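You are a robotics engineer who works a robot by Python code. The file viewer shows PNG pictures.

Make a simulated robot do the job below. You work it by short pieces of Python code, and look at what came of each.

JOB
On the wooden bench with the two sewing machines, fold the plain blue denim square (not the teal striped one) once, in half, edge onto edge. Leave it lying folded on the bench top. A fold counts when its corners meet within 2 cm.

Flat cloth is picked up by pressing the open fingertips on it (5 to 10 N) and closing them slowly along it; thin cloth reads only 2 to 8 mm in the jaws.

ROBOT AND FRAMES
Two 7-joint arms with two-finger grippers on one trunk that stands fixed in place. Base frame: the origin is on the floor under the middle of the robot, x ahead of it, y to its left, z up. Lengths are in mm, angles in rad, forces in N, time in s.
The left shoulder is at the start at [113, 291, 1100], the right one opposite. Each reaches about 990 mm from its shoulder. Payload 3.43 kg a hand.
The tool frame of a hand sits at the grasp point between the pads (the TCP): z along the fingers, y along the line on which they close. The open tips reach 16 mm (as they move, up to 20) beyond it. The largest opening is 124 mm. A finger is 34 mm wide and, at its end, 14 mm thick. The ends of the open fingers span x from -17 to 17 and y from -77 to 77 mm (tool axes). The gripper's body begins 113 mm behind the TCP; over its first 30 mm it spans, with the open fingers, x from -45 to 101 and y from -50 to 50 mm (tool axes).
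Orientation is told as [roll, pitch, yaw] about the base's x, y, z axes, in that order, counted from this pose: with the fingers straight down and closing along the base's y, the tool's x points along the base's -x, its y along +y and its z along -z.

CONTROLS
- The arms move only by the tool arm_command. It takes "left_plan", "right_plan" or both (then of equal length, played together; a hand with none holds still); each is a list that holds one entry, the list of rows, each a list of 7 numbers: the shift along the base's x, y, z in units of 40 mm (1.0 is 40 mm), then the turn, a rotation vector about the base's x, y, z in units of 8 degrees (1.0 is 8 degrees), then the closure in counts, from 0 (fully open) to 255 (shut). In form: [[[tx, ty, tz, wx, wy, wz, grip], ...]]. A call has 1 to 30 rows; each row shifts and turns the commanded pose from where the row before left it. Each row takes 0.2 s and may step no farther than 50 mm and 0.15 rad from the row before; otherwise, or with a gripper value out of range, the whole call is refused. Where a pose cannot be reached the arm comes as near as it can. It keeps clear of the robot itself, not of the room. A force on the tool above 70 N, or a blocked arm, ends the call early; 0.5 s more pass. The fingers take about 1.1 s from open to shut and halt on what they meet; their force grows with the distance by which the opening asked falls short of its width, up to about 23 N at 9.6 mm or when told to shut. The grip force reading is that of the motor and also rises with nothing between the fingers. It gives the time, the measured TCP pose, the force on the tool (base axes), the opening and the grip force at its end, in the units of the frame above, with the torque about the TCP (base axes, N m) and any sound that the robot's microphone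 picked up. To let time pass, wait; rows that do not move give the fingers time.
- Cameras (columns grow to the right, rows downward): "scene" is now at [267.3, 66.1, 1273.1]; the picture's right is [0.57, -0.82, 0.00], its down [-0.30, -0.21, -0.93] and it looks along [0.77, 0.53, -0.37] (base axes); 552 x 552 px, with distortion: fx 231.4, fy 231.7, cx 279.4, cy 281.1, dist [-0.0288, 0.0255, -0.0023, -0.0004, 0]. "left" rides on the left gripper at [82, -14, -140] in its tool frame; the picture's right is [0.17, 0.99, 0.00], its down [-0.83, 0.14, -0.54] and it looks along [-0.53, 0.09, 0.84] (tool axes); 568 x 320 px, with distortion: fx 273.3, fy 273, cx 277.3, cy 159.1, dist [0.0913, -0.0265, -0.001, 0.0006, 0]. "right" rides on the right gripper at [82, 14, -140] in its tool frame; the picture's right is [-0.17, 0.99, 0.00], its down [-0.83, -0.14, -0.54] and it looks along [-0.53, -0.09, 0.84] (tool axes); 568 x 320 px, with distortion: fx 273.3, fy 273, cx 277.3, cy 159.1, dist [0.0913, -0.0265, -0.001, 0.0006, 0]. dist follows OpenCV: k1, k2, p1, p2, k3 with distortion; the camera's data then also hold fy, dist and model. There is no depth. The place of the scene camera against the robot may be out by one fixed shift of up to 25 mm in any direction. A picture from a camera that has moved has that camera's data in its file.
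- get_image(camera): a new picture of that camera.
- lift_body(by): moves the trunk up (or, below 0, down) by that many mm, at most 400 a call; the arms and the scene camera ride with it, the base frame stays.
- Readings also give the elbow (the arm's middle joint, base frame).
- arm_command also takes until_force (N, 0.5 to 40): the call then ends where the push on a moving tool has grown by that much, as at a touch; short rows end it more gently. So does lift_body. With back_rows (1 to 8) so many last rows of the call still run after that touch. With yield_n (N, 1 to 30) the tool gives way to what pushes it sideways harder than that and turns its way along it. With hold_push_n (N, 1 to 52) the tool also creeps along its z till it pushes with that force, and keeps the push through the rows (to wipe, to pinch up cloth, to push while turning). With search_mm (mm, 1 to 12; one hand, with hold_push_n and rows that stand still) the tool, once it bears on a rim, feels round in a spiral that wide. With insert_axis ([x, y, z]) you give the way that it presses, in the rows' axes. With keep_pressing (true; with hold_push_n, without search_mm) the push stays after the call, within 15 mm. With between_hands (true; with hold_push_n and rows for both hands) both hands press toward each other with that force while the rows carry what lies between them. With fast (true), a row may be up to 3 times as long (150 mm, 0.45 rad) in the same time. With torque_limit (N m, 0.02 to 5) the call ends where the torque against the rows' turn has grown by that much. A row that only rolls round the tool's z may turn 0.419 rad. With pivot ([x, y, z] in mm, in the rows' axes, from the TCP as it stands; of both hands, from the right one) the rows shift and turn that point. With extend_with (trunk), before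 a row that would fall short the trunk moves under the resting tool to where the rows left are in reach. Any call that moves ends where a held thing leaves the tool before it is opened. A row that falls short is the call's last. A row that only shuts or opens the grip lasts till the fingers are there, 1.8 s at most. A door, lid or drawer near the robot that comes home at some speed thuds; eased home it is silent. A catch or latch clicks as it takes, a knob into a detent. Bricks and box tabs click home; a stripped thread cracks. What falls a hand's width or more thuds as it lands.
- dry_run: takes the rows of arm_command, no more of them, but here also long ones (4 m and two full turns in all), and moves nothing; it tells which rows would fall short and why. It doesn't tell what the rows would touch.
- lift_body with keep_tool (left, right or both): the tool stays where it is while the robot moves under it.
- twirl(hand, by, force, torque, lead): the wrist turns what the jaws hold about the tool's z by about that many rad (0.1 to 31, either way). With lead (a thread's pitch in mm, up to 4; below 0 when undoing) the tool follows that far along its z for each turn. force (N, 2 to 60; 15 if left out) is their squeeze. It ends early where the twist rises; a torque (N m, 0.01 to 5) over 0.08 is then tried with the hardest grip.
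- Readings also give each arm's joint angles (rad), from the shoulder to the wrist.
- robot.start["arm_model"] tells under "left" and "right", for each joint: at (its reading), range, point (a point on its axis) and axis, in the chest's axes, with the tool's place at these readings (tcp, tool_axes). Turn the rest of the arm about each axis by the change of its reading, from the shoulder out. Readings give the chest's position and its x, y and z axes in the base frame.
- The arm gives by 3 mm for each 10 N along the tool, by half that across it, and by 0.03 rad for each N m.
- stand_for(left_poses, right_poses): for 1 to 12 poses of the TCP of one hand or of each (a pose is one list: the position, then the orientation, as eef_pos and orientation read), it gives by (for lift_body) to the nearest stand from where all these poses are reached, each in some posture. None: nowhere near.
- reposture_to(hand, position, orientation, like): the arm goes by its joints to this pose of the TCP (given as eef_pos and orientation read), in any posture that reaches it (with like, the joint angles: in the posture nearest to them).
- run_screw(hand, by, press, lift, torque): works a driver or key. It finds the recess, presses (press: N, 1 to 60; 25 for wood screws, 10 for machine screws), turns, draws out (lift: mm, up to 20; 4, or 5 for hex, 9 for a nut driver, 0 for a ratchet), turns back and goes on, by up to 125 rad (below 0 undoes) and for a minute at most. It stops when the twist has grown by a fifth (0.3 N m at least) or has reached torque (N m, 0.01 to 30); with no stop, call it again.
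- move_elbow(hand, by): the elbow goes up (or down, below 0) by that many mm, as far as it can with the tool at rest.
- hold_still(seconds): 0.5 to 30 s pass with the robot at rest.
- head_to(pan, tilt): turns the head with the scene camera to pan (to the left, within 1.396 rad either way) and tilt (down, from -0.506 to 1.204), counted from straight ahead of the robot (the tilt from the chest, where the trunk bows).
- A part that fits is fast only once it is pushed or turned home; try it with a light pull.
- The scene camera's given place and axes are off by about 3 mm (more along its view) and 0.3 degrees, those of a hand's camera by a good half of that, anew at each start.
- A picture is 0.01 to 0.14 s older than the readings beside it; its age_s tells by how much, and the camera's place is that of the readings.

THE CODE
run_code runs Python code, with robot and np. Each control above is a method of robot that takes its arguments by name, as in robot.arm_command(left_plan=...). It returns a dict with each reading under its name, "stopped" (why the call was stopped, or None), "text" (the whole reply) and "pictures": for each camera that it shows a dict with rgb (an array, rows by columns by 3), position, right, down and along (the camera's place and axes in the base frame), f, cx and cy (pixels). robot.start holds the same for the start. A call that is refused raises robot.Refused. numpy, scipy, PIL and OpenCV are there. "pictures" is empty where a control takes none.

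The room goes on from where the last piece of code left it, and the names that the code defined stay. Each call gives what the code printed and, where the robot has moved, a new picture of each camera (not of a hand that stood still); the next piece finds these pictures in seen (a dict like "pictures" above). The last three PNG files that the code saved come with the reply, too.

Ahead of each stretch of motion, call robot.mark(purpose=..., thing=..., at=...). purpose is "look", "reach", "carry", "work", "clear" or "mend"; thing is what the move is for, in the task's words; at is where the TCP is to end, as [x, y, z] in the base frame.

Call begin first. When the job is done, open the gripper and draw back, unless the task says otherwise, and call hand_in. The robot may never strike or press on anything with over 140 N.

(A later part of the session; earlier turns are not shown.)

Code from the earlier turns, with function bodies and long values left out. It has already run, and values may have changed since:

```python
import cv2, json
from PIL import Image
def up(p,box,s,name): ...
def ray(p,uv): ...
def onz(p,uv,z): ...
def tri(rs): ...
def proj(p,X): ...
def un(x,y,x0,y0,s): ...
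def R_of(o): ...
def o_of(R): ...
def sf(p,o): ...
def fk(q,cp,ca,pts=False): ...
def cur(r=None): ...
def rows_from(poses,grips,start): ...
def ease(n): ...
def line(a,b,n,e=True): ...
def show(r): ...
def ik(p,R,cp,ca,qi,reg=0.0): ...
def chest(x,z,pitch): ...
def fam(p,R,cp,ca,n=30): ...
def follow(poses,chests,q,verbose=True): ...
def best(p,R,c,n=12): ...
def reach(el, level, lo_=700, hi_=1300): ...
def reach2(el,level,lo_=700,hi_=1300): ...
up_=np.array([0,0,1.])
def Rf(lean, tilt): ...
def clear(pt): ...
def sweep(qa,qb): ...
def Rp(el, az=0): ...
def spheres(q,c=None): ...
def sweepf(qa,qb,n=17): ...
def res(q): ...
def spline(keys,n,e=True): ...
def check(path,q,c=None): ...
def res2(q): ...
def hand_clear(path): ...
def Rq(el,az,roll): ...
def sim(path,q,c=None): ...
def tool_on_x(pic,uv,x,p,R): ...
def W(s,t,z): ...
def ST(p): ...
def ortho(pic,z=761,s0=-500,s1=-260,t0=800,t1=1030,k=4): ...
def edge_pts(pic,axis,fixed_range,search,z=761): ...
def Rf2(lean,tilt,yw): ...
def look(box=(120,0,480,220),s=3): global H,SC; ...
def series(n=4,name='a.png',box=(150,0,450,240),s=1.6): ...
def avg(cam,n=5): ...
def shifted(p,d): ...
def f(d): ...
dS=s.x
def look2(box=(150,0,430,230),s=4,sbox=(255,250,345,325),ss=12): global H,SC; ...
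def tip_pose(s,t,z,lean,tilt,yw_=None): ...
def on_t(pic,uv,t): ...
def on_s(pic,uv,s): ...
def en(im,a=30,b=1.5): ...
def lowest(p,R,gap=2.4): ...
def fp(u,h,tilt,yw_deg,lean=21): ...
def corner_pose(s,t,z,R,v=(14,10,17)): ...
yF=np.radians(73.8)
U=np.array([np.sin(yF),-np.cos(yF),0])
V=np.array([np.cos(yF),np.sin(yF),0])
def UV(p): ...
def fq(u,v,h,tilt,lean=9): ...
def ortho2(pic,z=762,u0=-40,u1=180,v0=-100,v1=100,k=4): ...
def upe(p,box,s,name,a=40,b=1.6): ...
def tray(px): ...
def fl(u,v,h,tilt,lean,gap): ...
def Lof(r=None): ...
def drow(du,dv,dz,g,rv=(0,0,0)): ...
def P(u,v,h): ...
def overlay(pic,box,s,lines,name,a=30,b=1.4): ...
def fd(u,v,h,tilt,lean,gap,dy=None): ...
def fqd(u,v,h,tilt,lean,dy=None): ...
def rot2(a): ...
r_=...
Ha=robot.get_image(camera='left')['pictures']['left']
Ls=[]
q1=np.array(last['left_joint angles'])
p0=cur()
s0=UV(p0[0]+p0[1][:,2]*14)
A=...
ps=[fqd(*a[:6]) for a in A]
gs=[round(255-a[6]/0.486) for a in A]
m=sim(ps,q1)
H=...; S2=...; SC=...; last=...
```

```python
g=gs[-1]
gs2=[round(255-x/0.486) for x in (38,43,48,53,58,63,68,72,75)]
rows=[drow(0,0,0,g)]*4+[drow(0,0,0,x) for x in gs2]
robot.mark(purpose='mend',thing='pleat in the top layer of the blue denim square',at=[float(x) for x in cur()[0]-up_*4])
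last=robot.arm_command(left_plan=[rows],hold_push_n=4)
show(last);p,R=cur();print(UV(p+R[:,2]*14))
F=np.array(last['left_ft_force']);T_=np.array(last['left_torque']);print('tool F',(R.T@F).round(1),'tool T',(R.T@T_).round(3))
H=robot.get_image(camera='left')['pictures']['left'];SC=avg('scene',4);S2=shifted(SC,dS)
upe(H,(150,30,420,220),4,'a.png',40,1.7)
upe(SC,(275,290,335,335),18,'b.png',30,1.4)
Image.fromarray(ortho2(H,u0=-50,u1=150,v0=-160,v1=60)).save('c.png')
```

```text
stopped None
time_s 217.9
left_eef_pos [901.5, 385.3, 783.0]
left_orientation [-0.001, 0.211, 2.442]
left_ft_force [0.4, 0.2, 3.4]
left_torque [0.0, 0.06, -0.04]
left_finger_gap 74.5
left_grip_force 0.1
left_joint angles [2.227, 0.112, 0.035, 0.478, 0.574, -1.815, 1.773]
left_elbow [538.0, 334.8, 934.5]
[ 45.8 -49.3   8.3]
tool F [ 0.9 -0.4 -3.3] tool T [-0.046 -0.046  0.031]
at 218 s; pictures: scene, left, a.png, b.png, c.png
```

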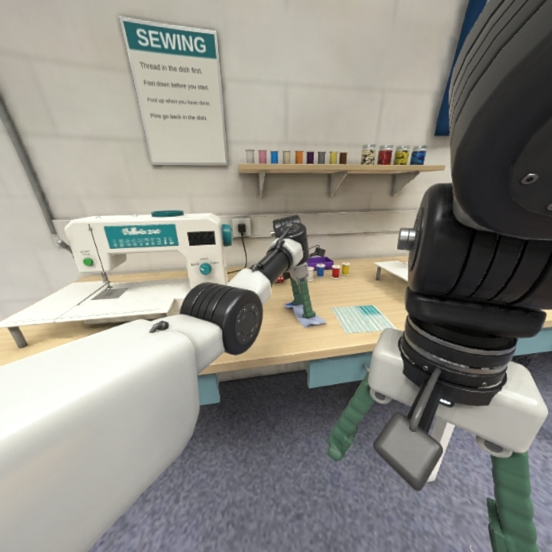

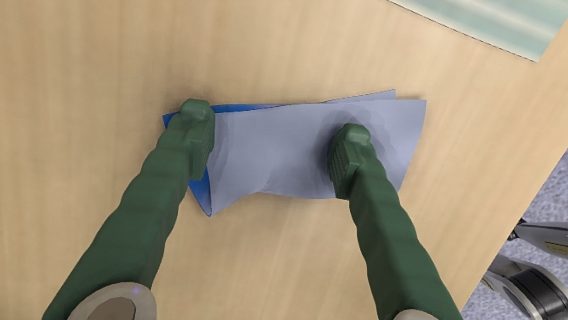

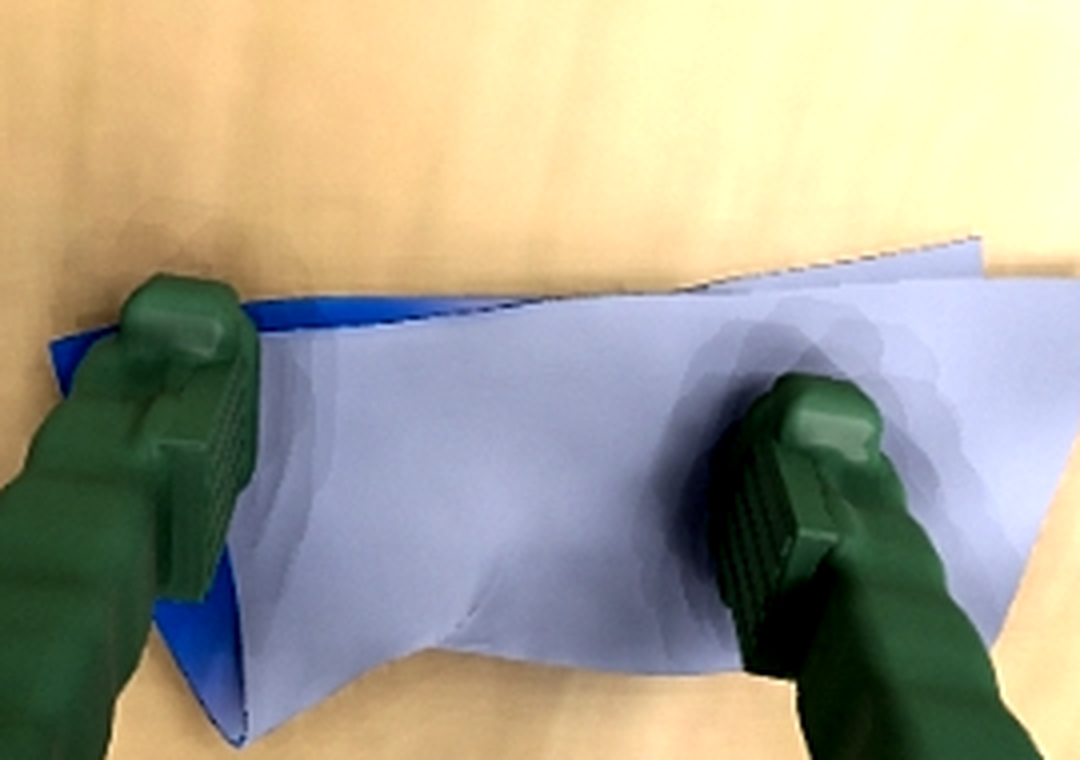

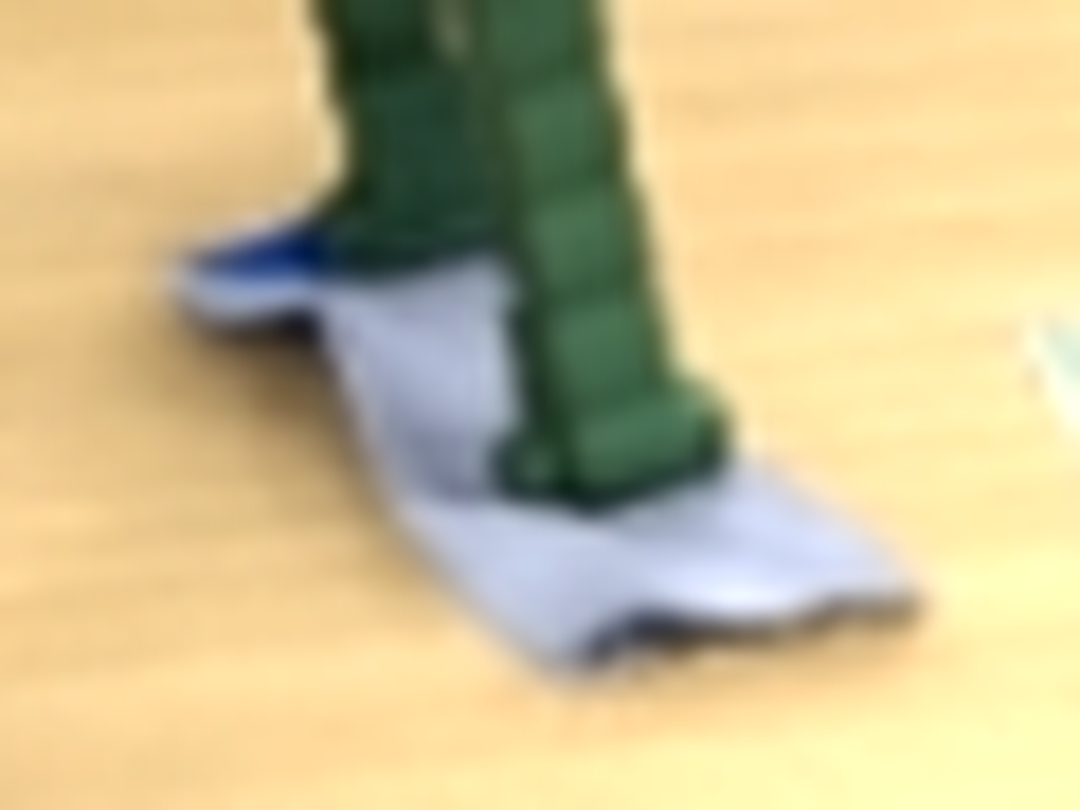

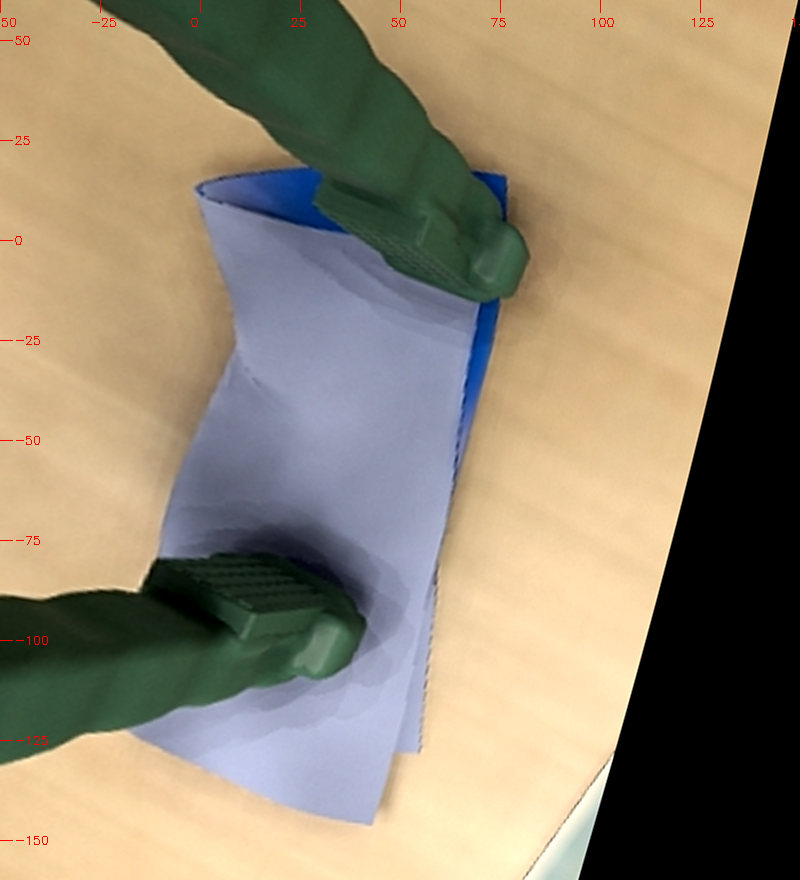

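```python
q1=np.array(last['left_joint angles']);c1=(last['chest position'],last['chest axes'])
cT=np.array([-13,0,18.])
def fc(u,v,h,tilt,lean,dy):
    R=Rf2(lean,tilt,yF+np.radians(dy));return (P(u,v,h)-R@cT,R)
p0=cur();k0=UV(p0[0]+p0[1]@cT);print(k0)
n=5;us=ease(n)
ps=[fc(k0[0]+5.5*s,k0[1]+12*s,k0[2],0.05,-12.1-3.6*s,66) for s in us]
check(ps,q1);m=sim(ps,q1)
Hb=H
if m[1].min()>20 and m[2]<0.005 and m[3]>0.02:
    robot.mark(purpose='mend',thing='top layer of the blue denim square',at=[float(x) for x in ps[-1][0]])
    last=robot.arm_command(left_plan=rows_from(ps,[gs2[-1]]*n,p0),hold_push_n=3)
    show(last);p,R=cur();print(UV(p+R@cT))
    F=np.array(last['left_ft_force']);T_=np.array(last['left_torque']);print('tool F',(R.T@F).round(1),'tool T',(R.T@T_).round(3))
    H=robot.get_image(camera='left')['pictures']['left'];SC=avg('scene',4);S2=shifted(SC,dS)
    upe(H,(140,50,440,240),4,'a.png',40,1.7)
    upe(SC,(275,290,335,335),18,'b.png',30,1.4)
    Image.fromarray(ortho2(H,u0=-50,u1=150,v0=-160,v1=60)).save('c.png')
```

```text
[ 34.9 -44.5   1.7]
[903. 387. 783.] [ 2.23  0.11  0.05  0.48  0.57 -1.81  1.77] 0.0 [537. 336. 936.] [ 95. 239.  88.]
[904. 389. 783.] [ 2.23  0.12  0.07  0.48  0.57 -1.8   1.77] 0.0 [536. 337. 936.] [ 91. 237.  88.]
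[906. 392. 783.] [ 2.23  0.12  0.09  0.48  0.56 -1.79  1.76] 0.0 [536. 339. 935.] [ 86. 235.  87.]
[908. 395. 783.] [ 2.22  0.12  0.1   0.48  0.56 -1.78  1.76] 0.0 [536. 341. 935.] [ 81. 234.  87.]
[909. 396. 784.] [ 2.22  0.13  0.11  0.49  0.56 -1.77  1.75] 0.0 [536. 342. 935.] [ 79. 233.  87.]
stopped None
time_s 219.4
left_eef_pos [908.4, 395.2, 783.8]
left_orientation [-0.004, 0.272, 2.437]
left_ft_force [-0.4, 0.1, 3.1]
left_torque [-0.1, 0.1, -0.01]
left_finger_gap 74.6
left_grip_force 0.7
left_joint angles [2.217, 0.124, 0.108, 0.499, 0.567, -1.78, 1.745]
left_elbow [536.5, 342.8, 932.5]
[ 40.  -33.5   2. ]
tool F [ 0.5  0.2 -3.1] tool T [-0.138 -0.012 -0.028]
at 220 s; pictures: scene, left, a.png, b.png, c.png
```

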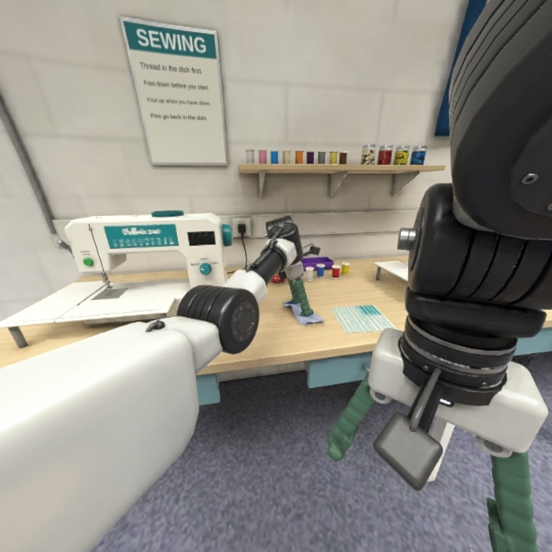

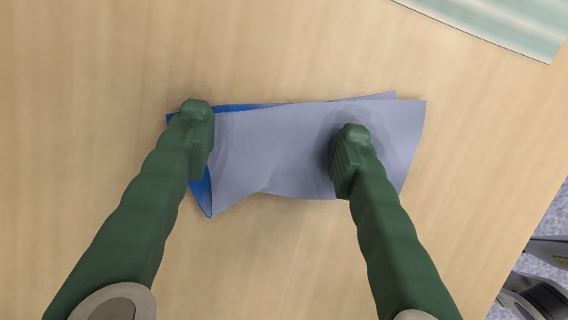

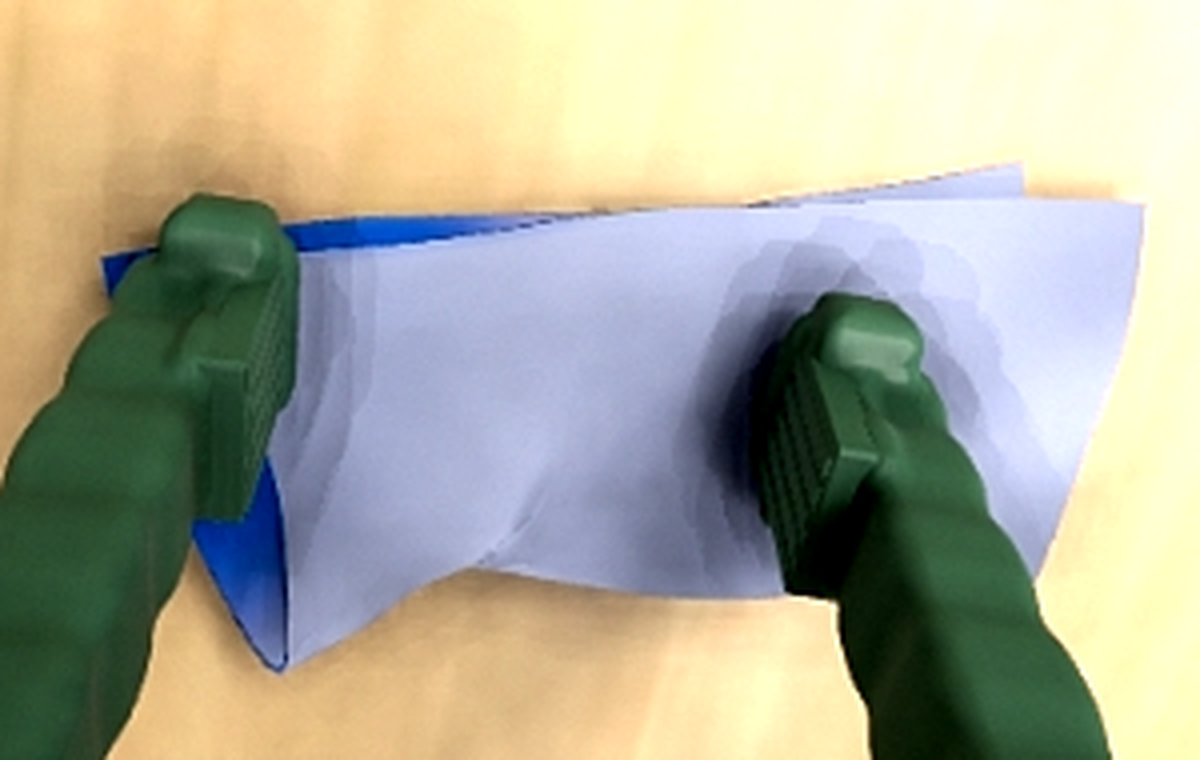

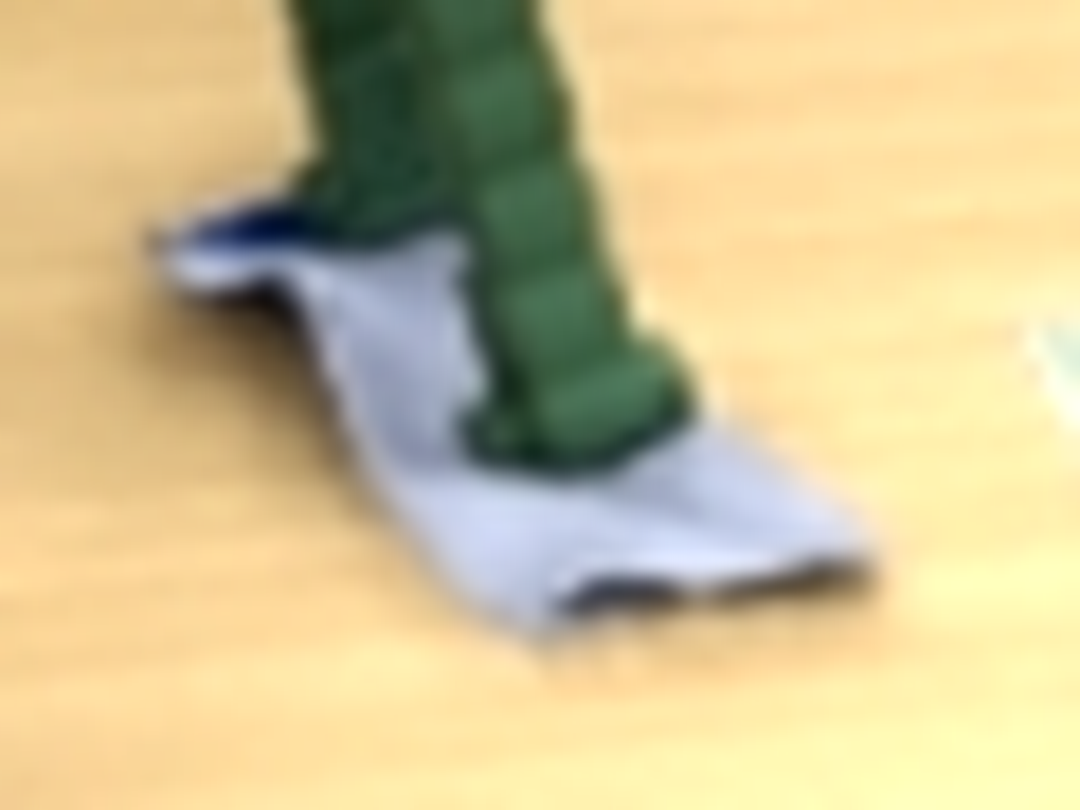

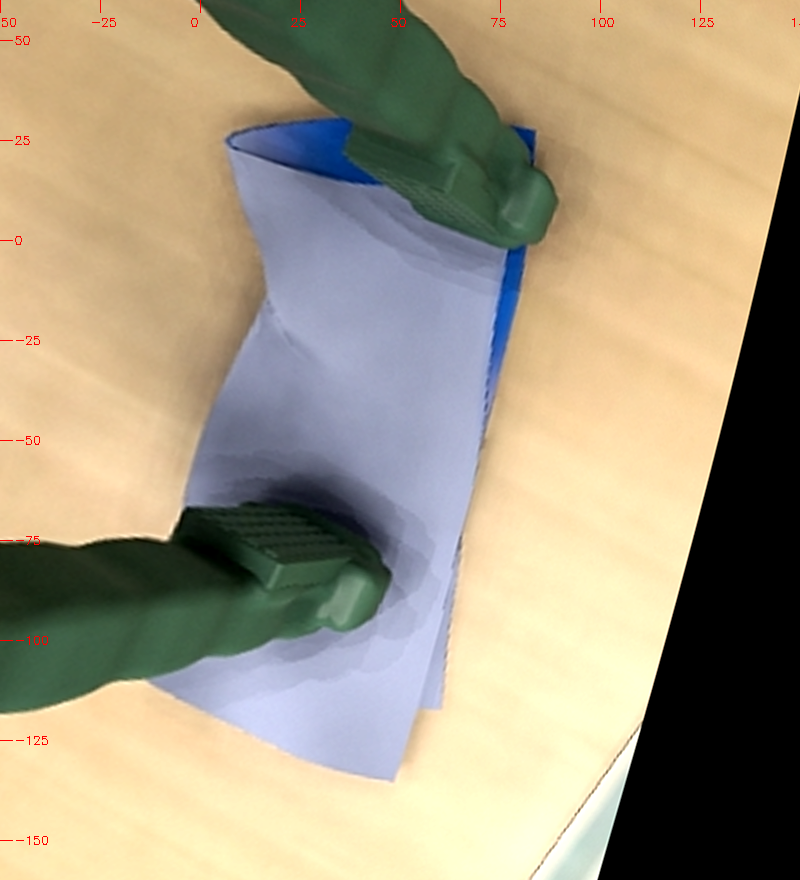

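```python
last=robot.hold_still(seconds=6);show(last)
q1=np.array(last['left_joint angles']);c1=(last['chest position'],last['chest axes'])
p0=cur();k0=UV(p0[0]+p0[1]@cT)
A=[(k0[0],k0[1],7,0,-15.7),(k0[0]-0.5,k0[1]-0.5,17,0,-15.7),(k0[0]-3,k0[1]-2.5,30,0,-15),(k0[0]-10,k0[1]-6,42,0,-13.5),(k0[0]-19,k0[1]-9,49,0,-11.5),(k0[0]-24,k0[1]-10,51,0,-10.5)]
ps=[fc(*a,66) for a in A];check(ps,q1);m=sim(ps,q1)
if m[1].min()>20 and m[2]<0.005 and m[3]>0.02:
    robot.mark(purpose='clear',thing='blue denim square',at=[float(x) for x in ps[-1][0]])
    last=robot.arm_command(left_plan=rows_from(ps,[gs2[-1]]*len(ps),(p0[0]-up_*2,p0[1])))
    show(last);p,R=cur();print(UV(p+R@cT))
    H=robot.get_image(camera='left')['pictures']['left'];SC=avg('scene',8);S2=shifted(SC,dS)
    upe(H,(160,10,420,190),4,'a.png',40,1.7)
    upe(SC,(275,290,335,335),18,'b.png',30,1.4)
    Image.fromarray(ortho2(H,u0=-50,u1=150,v0=-160,v1=60)).save('c.png')
```

```text
stopped None
time_s 225.6
left_eef_pos [908.4, 395.1, 783.7]
left_orientation [-0.002, 0.27, 2.437]
left_ft_force [0.6, -0.1, 3.8]
left_torque [-0.07, 0.08, 0.02]
left_finger_gap 74.6
left_grip_force 0.1
left_joint angles [2.218, 0.124, 0.108, 0.497, 0.567, -1.78, 1.745]
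left_elbow [536.5, 342.8, 932.5]
[908. 395. 789.] [ 2.23  0.13  0.11  0.49  0.56 -1.78  1.75] 0.0 [536. 342. 937.] [ 79. 234.  92.]
[908. 395. 799.] [ 2.25  0.13  0.1   0.48  0.56 -1.8   1.76] 0.0 [536. 342. 943.] [ 79. 236. 102.]
[905. 393. 812.] [ 2.27  0.13  0.07  0.47  0.56 -1.82  1.77] 0.0 [536. 342. 952.] [ 81. 239. 115.]
[898. 392. 824.] [ 2.27  0.13  0.02  0.49  0.57 -1.87  1.77] 0.0 [536. 341. 954.] [ 85. 241. 128.]
[889. 391. 830.] [ 2.27  0.14 -0.04  0.52  0.59 -1.93  1.77] 0.0 [536. 341. 952.] [ 89. 240. 136.]
[884. 391. 832.] [ 2.26  0.14 -0.07  0.54  0.6  -1.96  1.76] 0.0 [536. 342. 950.] [ 90. 238. 138.]
stopped None
time_s 227.2
left_eef_pos [885.7, 391.4, 830.7]
left_orientation [-0.001, 0.19, 2.443]
left_ft_force [-0.1, -0.7, 0.2]
left_torque [-0.03, 0.01, 0.01]
left_finger_gap 74.6
left_grip_force 0.1
left_joint angles [2.262, 0.14, -0.068, 0.543, 0.614, -1.958, 1.752]
left_elbow [536.0, 340.3, 949.3]
[ 17.7 -42.9  49.6]
at 227 s; pictures: scene, left, a.png, b.png, c.png
```

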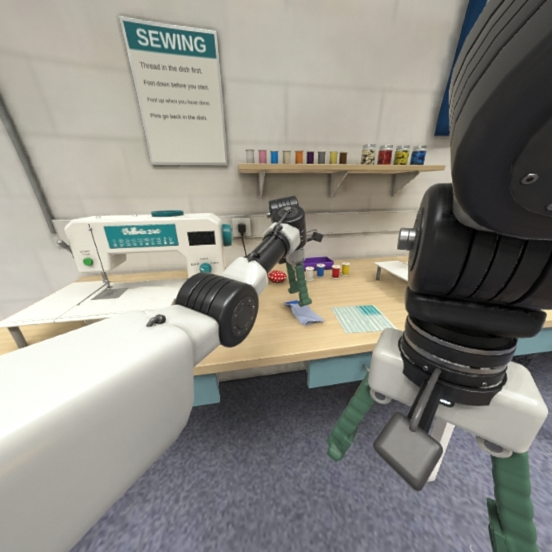

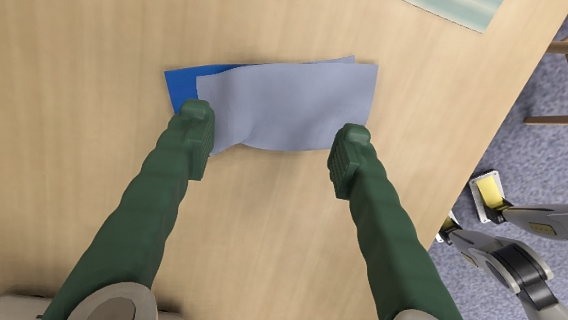

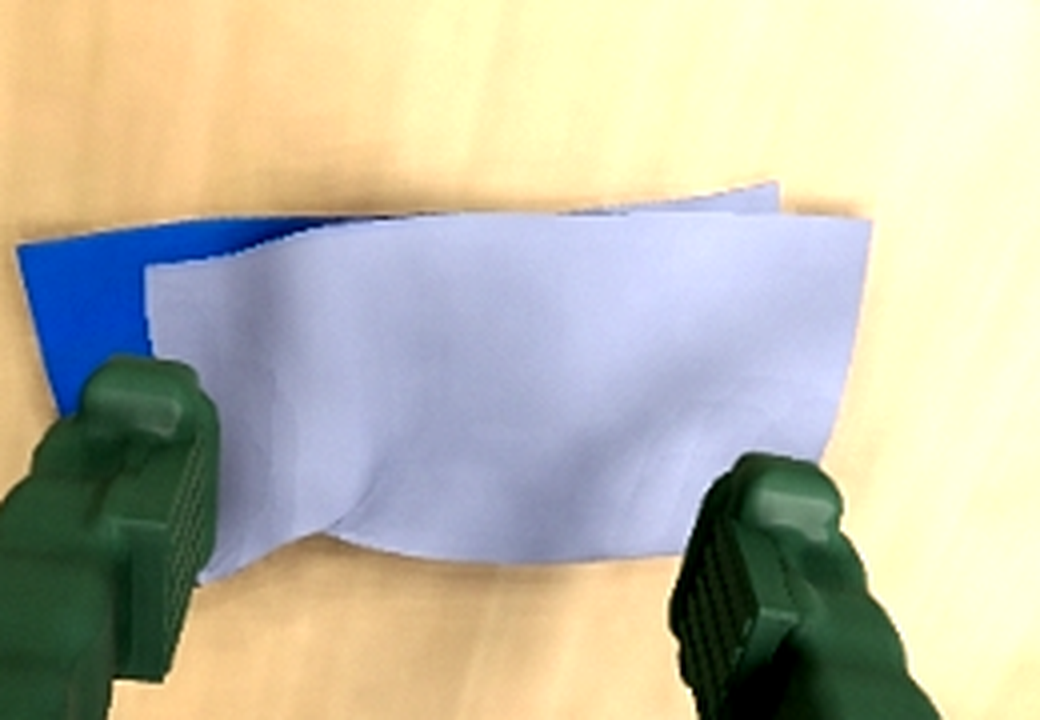

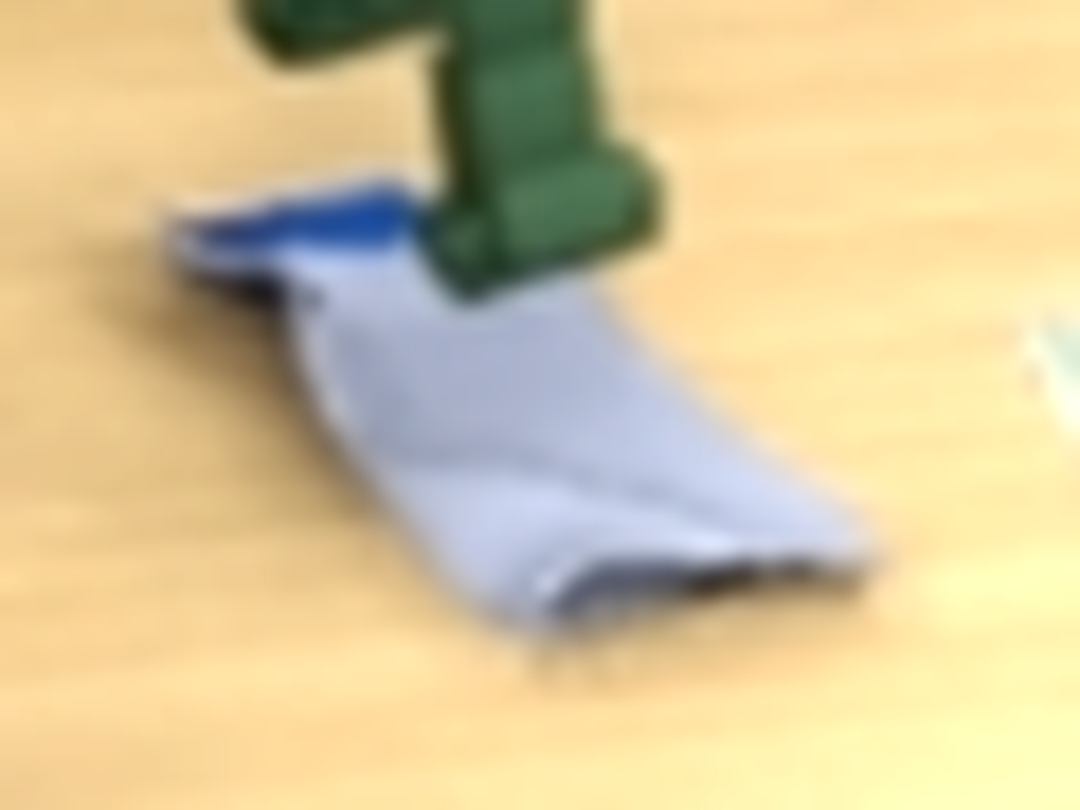

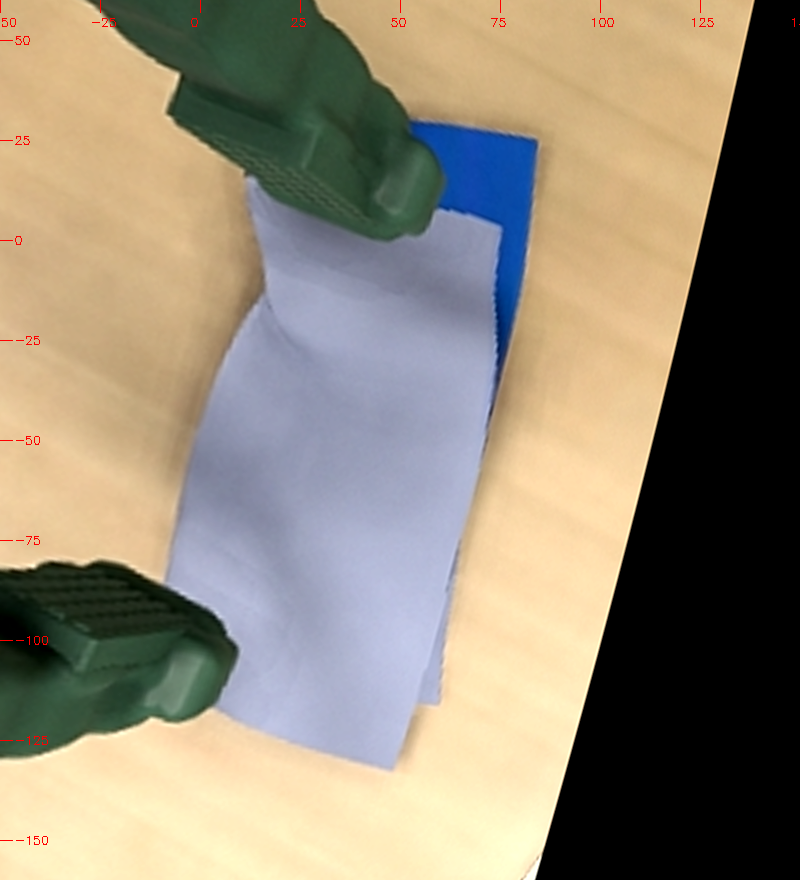

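```python
q1=np.array(last['left_joint angles']);c1=(last['chest position'],last['chest axes'])
print('fold right end',UV(onz(S2,(304.2,325.1),763)),'flap right corner',UV(onz(S2,(323.2,320.5),766)))
Pa=np.array([-1,-99.]);Pi=np.array([53,-8.])
d=Pi-Pa;D=np.linalg.norm(d);e=d/D;ang=np.degrees(np.arctan2(e[1],e[0]));print(D,ang)
mid=(Pa+Pi)/2
for lean in (-6,-10,-14,-18,-22):
    path=line(cur(),fc(*mid,2,0,lean,ang),5);qa,m,er,mg=sim(path,q1)
    qb,m2,er2,mg2=sim(line(path[-1],fc(*(mid+11*e),2,0,lean,ang),4),qa)
    print(lean,qa.round(2),round(er,3),round(mg,2),qb.round(2),round(er2,3),m2.round())
```

```text
fold right end [ -11.3 -113.2    2. ] flap right corner [  47.6 -134.6    5. ]
105.8158778255891 59.314826910404875
-6 [ 2.27  0.1  -0.04  0.4   0.49 -1.85  1.76] 0.0 0.06 [ 2.34  0.12  0.03  0.24  0.31 -1.74  1.9 ] 0.0 [121. 251. 150.]
-10 [ 2.2   0.11 -0.02  0.54  0.57 -1.9   1.68] 0.0 0.06 [ 2.26  0.12  0.03  0.42  0.5  -1.82  1.73] 0.0 [103. 237. 125.]
-14 [ 2.15  0.12  0.02  0.65  0.61 -1.93  1.63] 0.0 0.05 [ 2.19  0.12  0.06  0.55  0.57 -1.86  1.65] 0.0 [ 85. 227. 106.]
-18 [ 2.1   0.12  0.06  0.74  0.65 -1.95  1.59] 0.0 0.04 [ 2.14  0.12  0.1   0.66  0.61 -1.89  1.6 ] 0.0 [ 68. 221.  92.]
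-22 [ 2.06  0.12  0.12  0.82  0.67 -1.96  1.56] 0.0 0.03 [ 2.1   0.12  0.15  0.74  0.65 -1.91  1.56] 0.0 [ 51. 217.  81.]
at 227 s; pictures: none, as the robot has not moved
```

```python
Pa=np.array([0,-100.]);Pi=np.array([53,-8.])
d=Pi-Pa;D=np.linalg.norm(d);e=d/D;ang=np.degrees(np.arctan2(e[1],e[0]));mid=(Pa+Pi)/2;gp=D-19.5
p0=cur();k0=UV(p0[0]+p0[1]@cT)
A=[(k0[0]+(mid[0]-k0[0])*s,k0[1]+(mid[1]-k0[1])*s,h,0,-10.8-1.2*s,66+(ang-66)*s) for s,h in [(0.25,46),(0.6,39),(0.9,30),(1,21),(1,13),(1,7.5)]]
ps=[fc(*a) for a in A];m=sim(ps,q1);print(m,gp)
gs=[round(255-(74.6+(gp-74.6)*s)/0.486) for s in (0.4,0.8,1,1,1,1)]
if m[1].min()>20 and m[2]<0.005 and m[3]>0.02:
    robot.mark(purpose='mend',thing='skewed top layer of the blue denim square',at=[float(x) for x in ps[-1][0]-up_*5])
    last=robot.arm_command(left_plan=rows_from(ps,gs,p0));g=gs[-1]
    last=robot.arm_command(left_plan=[[drow(0,0,0,g)]*4],hold_push_n=4)
    show(last);p,R=cur();print(UV(p+R@cT))
    F=np.array(last['left_ft_force']);T_=np.array(last['left_torque']);print('tool F',(R.T@F).round(1),'tool T',(R.T@T_).round(3))
    H=robot.get_image(camera='left')['pictures']['left'];SC=avg('scene',4);S2=shifted(SC,dS)
    upe(H,(140,30,440,230),4,'a.png',40,1.7)
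    upe(SC,(275,290,335,335),18,'b.png',30,1.4)
    Image.fromarray(ortho2(H,u0=-50,u1=150,v0=-160,v1=60)).save('c.png')
```

```text
(array([ 2.18095604,  0.116533  , -0.00697411,  0.59218432,  0.59699647,
       -1.91795827,  1.66808753]), array([ 91.56364774, 232.18167981, 115.27942073]), np.float64(6.047037309316761e-07), np.float64(0.05533472602943945)) 86.67438485811914
stopped None
time_s 230.0
left_eef_pos [889.9, 376.0, 783.4]
left_orientation [0.004, 0.2, 2.338]
left_ft_force [0.0, 0.0, 0.0]
left_torque [0.02, -0.01, -0.01]
left_finger_gap 86.0
left_grip_force 0.0
left_joint angles [2.182, 0.113, -0.007, 0.574, 0.595, -1.908, 1.67]
left_elbow [536.8, 334.2, 919.8]
[ 26.6 -55.8   2.2]
tool F [0. 0. 0.] tool T [ 0.019 -0.008  0.014]
at 230 s; pictures: scene, left, a.png, b.png, c.png
```

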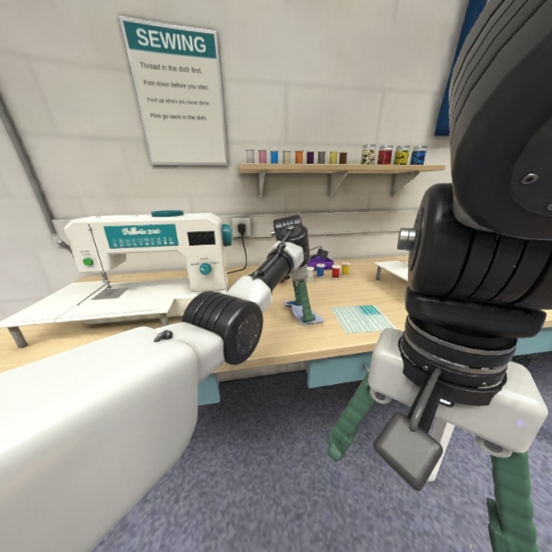

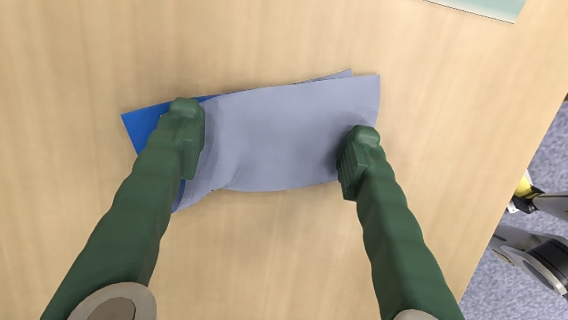

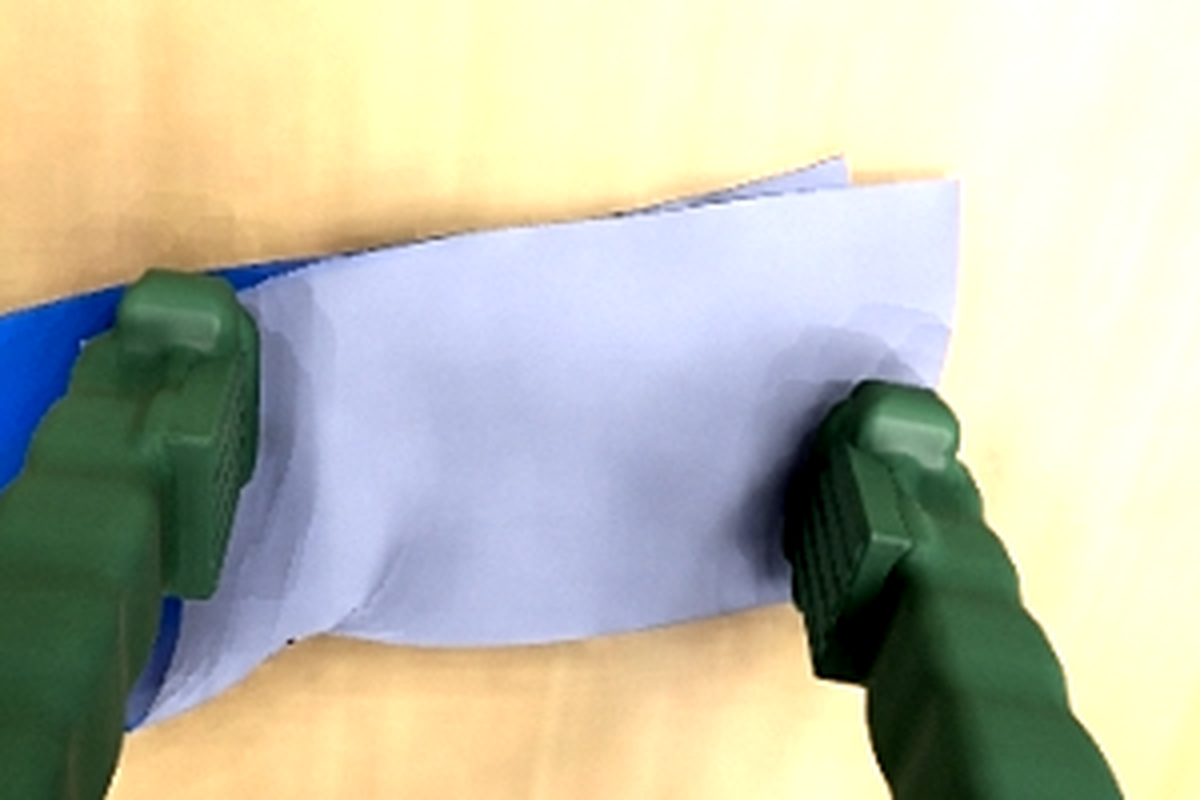

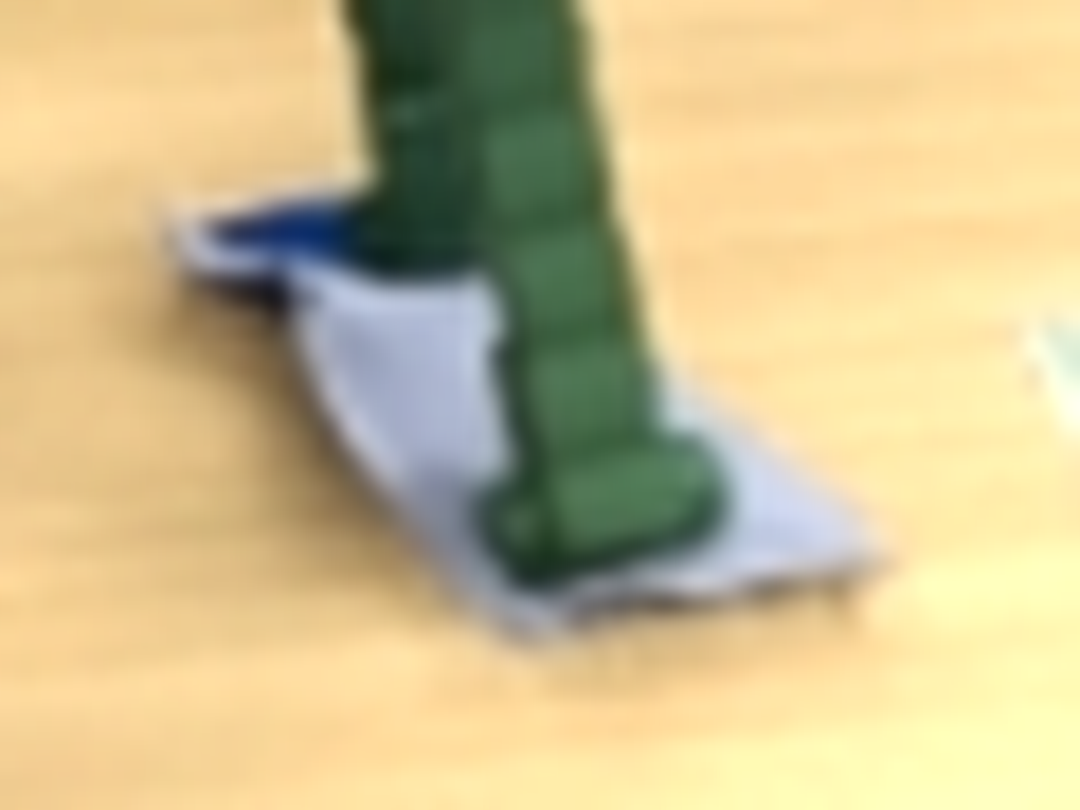

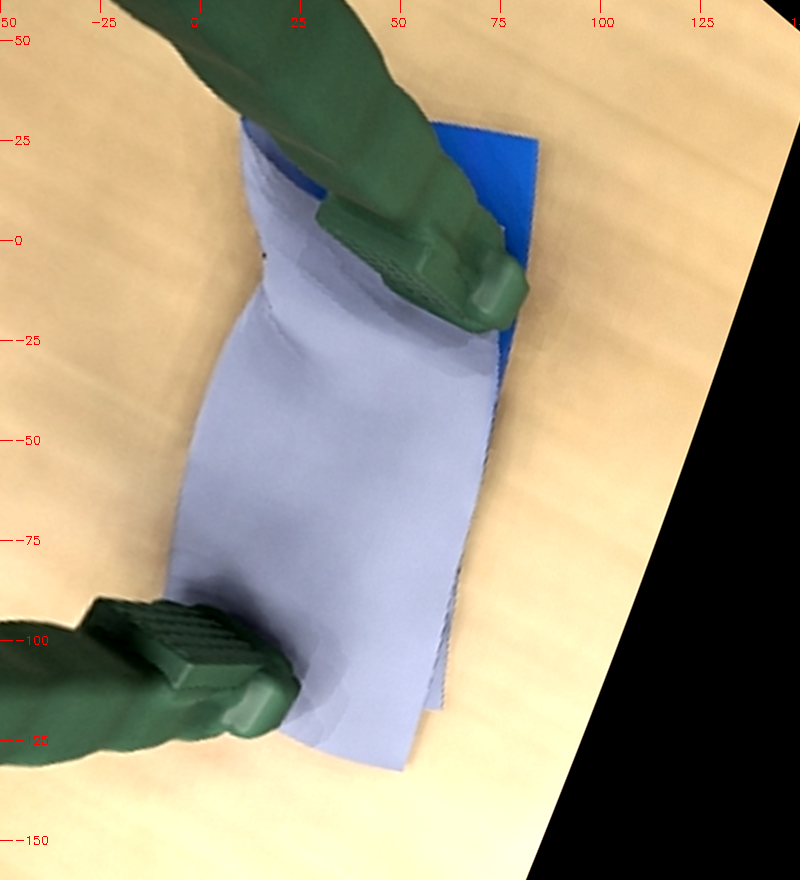

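```python
mdir=np.array([np.cos(yF+np.radians(ang)),np.sin(yF+np.radians(ang)),0])
last=robot.arm_command(left_plan=[[drow(0,0,0,g,-mdir*np.radians(0.3))]+[drow(0,0,0,g)]*3],hold_push_n=4.5)
show(last);p,R=cur();print(UV(p+R@cT))
F=np.array(last['left_ft_force']);T_=np.array(last['left_torque']);print('tool F',(R.T@F).round(1),'tool T',(R.T@T_).round(3))
```

```text
stopped None
time_s 231.0
left_eef_pos [889.6, 375.0, 783.6]
left_orientation [-0.004, 0.202, 2.334]
left_ft_force [-0.7, -0.2, 4.5]
left_torque [-0.05, 0.14, -0.03]
left_finger_gap 86.0
left_grip_force 0.5
left_joint angles [2.171, 0.112, -0.01, 0.59, 0.602, -1.908, 1.665]
left_elbow [535.7, 332.9, 914.9]
[ 26.7 -56.7   2.4]
tool F [ 0.6  0.6 -4.5] tool T [-0.139 -0.061  0.002]
at 231 s; pictures: scene
```

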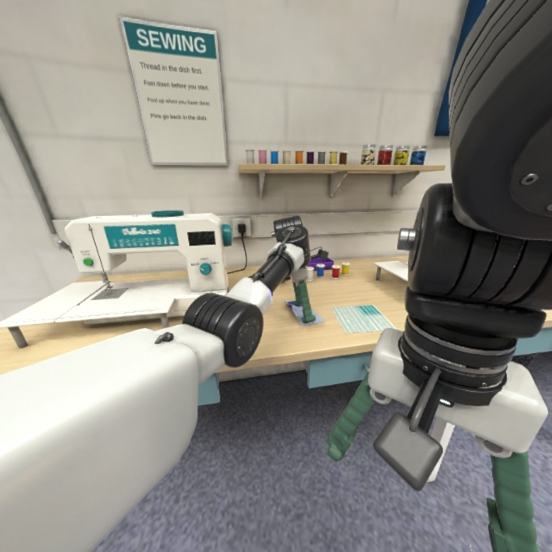

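```python
n=6;gs3=[round(g-(i+1)*22/0.486/n) for i in range(n)]
rows=[drow(e[0]*11/n,e[1]*11/n,-0.2,x) for x in gs3]
robot.mark(purpose='mend',thing='skewed top layer of the blue denim square',at=[float(x) for x in cur()[0]+11*(U*e[0]+V*e[1])])
last=robot.arm_command(left_plan=[rows],hold_push_n=4.5)
show(last);p,R=cur();print(UV(p+R@cT))
F=np.array(last['left_ft_force']);T_=np.array(last['left_torque']);print('tool F',(R.T@F).round(1),'tool T',(R.T@T_).round(3))
H=robot.get_image(camera='left')['pictures']['left'];SC=avg('scene',4);S2=shifted(SC,dS)
upe(H,(120,40,420,240),4,'a.png',40,1.7)
upe(SC,(275,290,335,335),18,'b.png',30,1.4)
Image.fromarray(ortho2(H,u0=-50,u1=150,v0=-160,v1=60)).save('c.png')
```

```text
stopped None
time_s 232.5
left_eef_pos [896.5, 384.0, 781.1]
left_orientation [-0.001, 0.202, 2.335]
left_ft_force [-1.6, -1.0, 4.5]
left_torque [0.01, 0.0, 0.03]
left_finger_gap 108.3
left_grip_force 0.1
left_joint angles [2.222, 0.113, 0.038, 0.48, 0.548, -1.836, 1.691]
left_elbow [534.6, 336.2, 933.6]
[ 30.8 -46.2  -0.1]
tool F [ 0.5  1.8 -4.5] tool T [ 0.013 -0.007 -0.028]
at 233 s; pictures: scene, left, a.png, b.png, c.png
```

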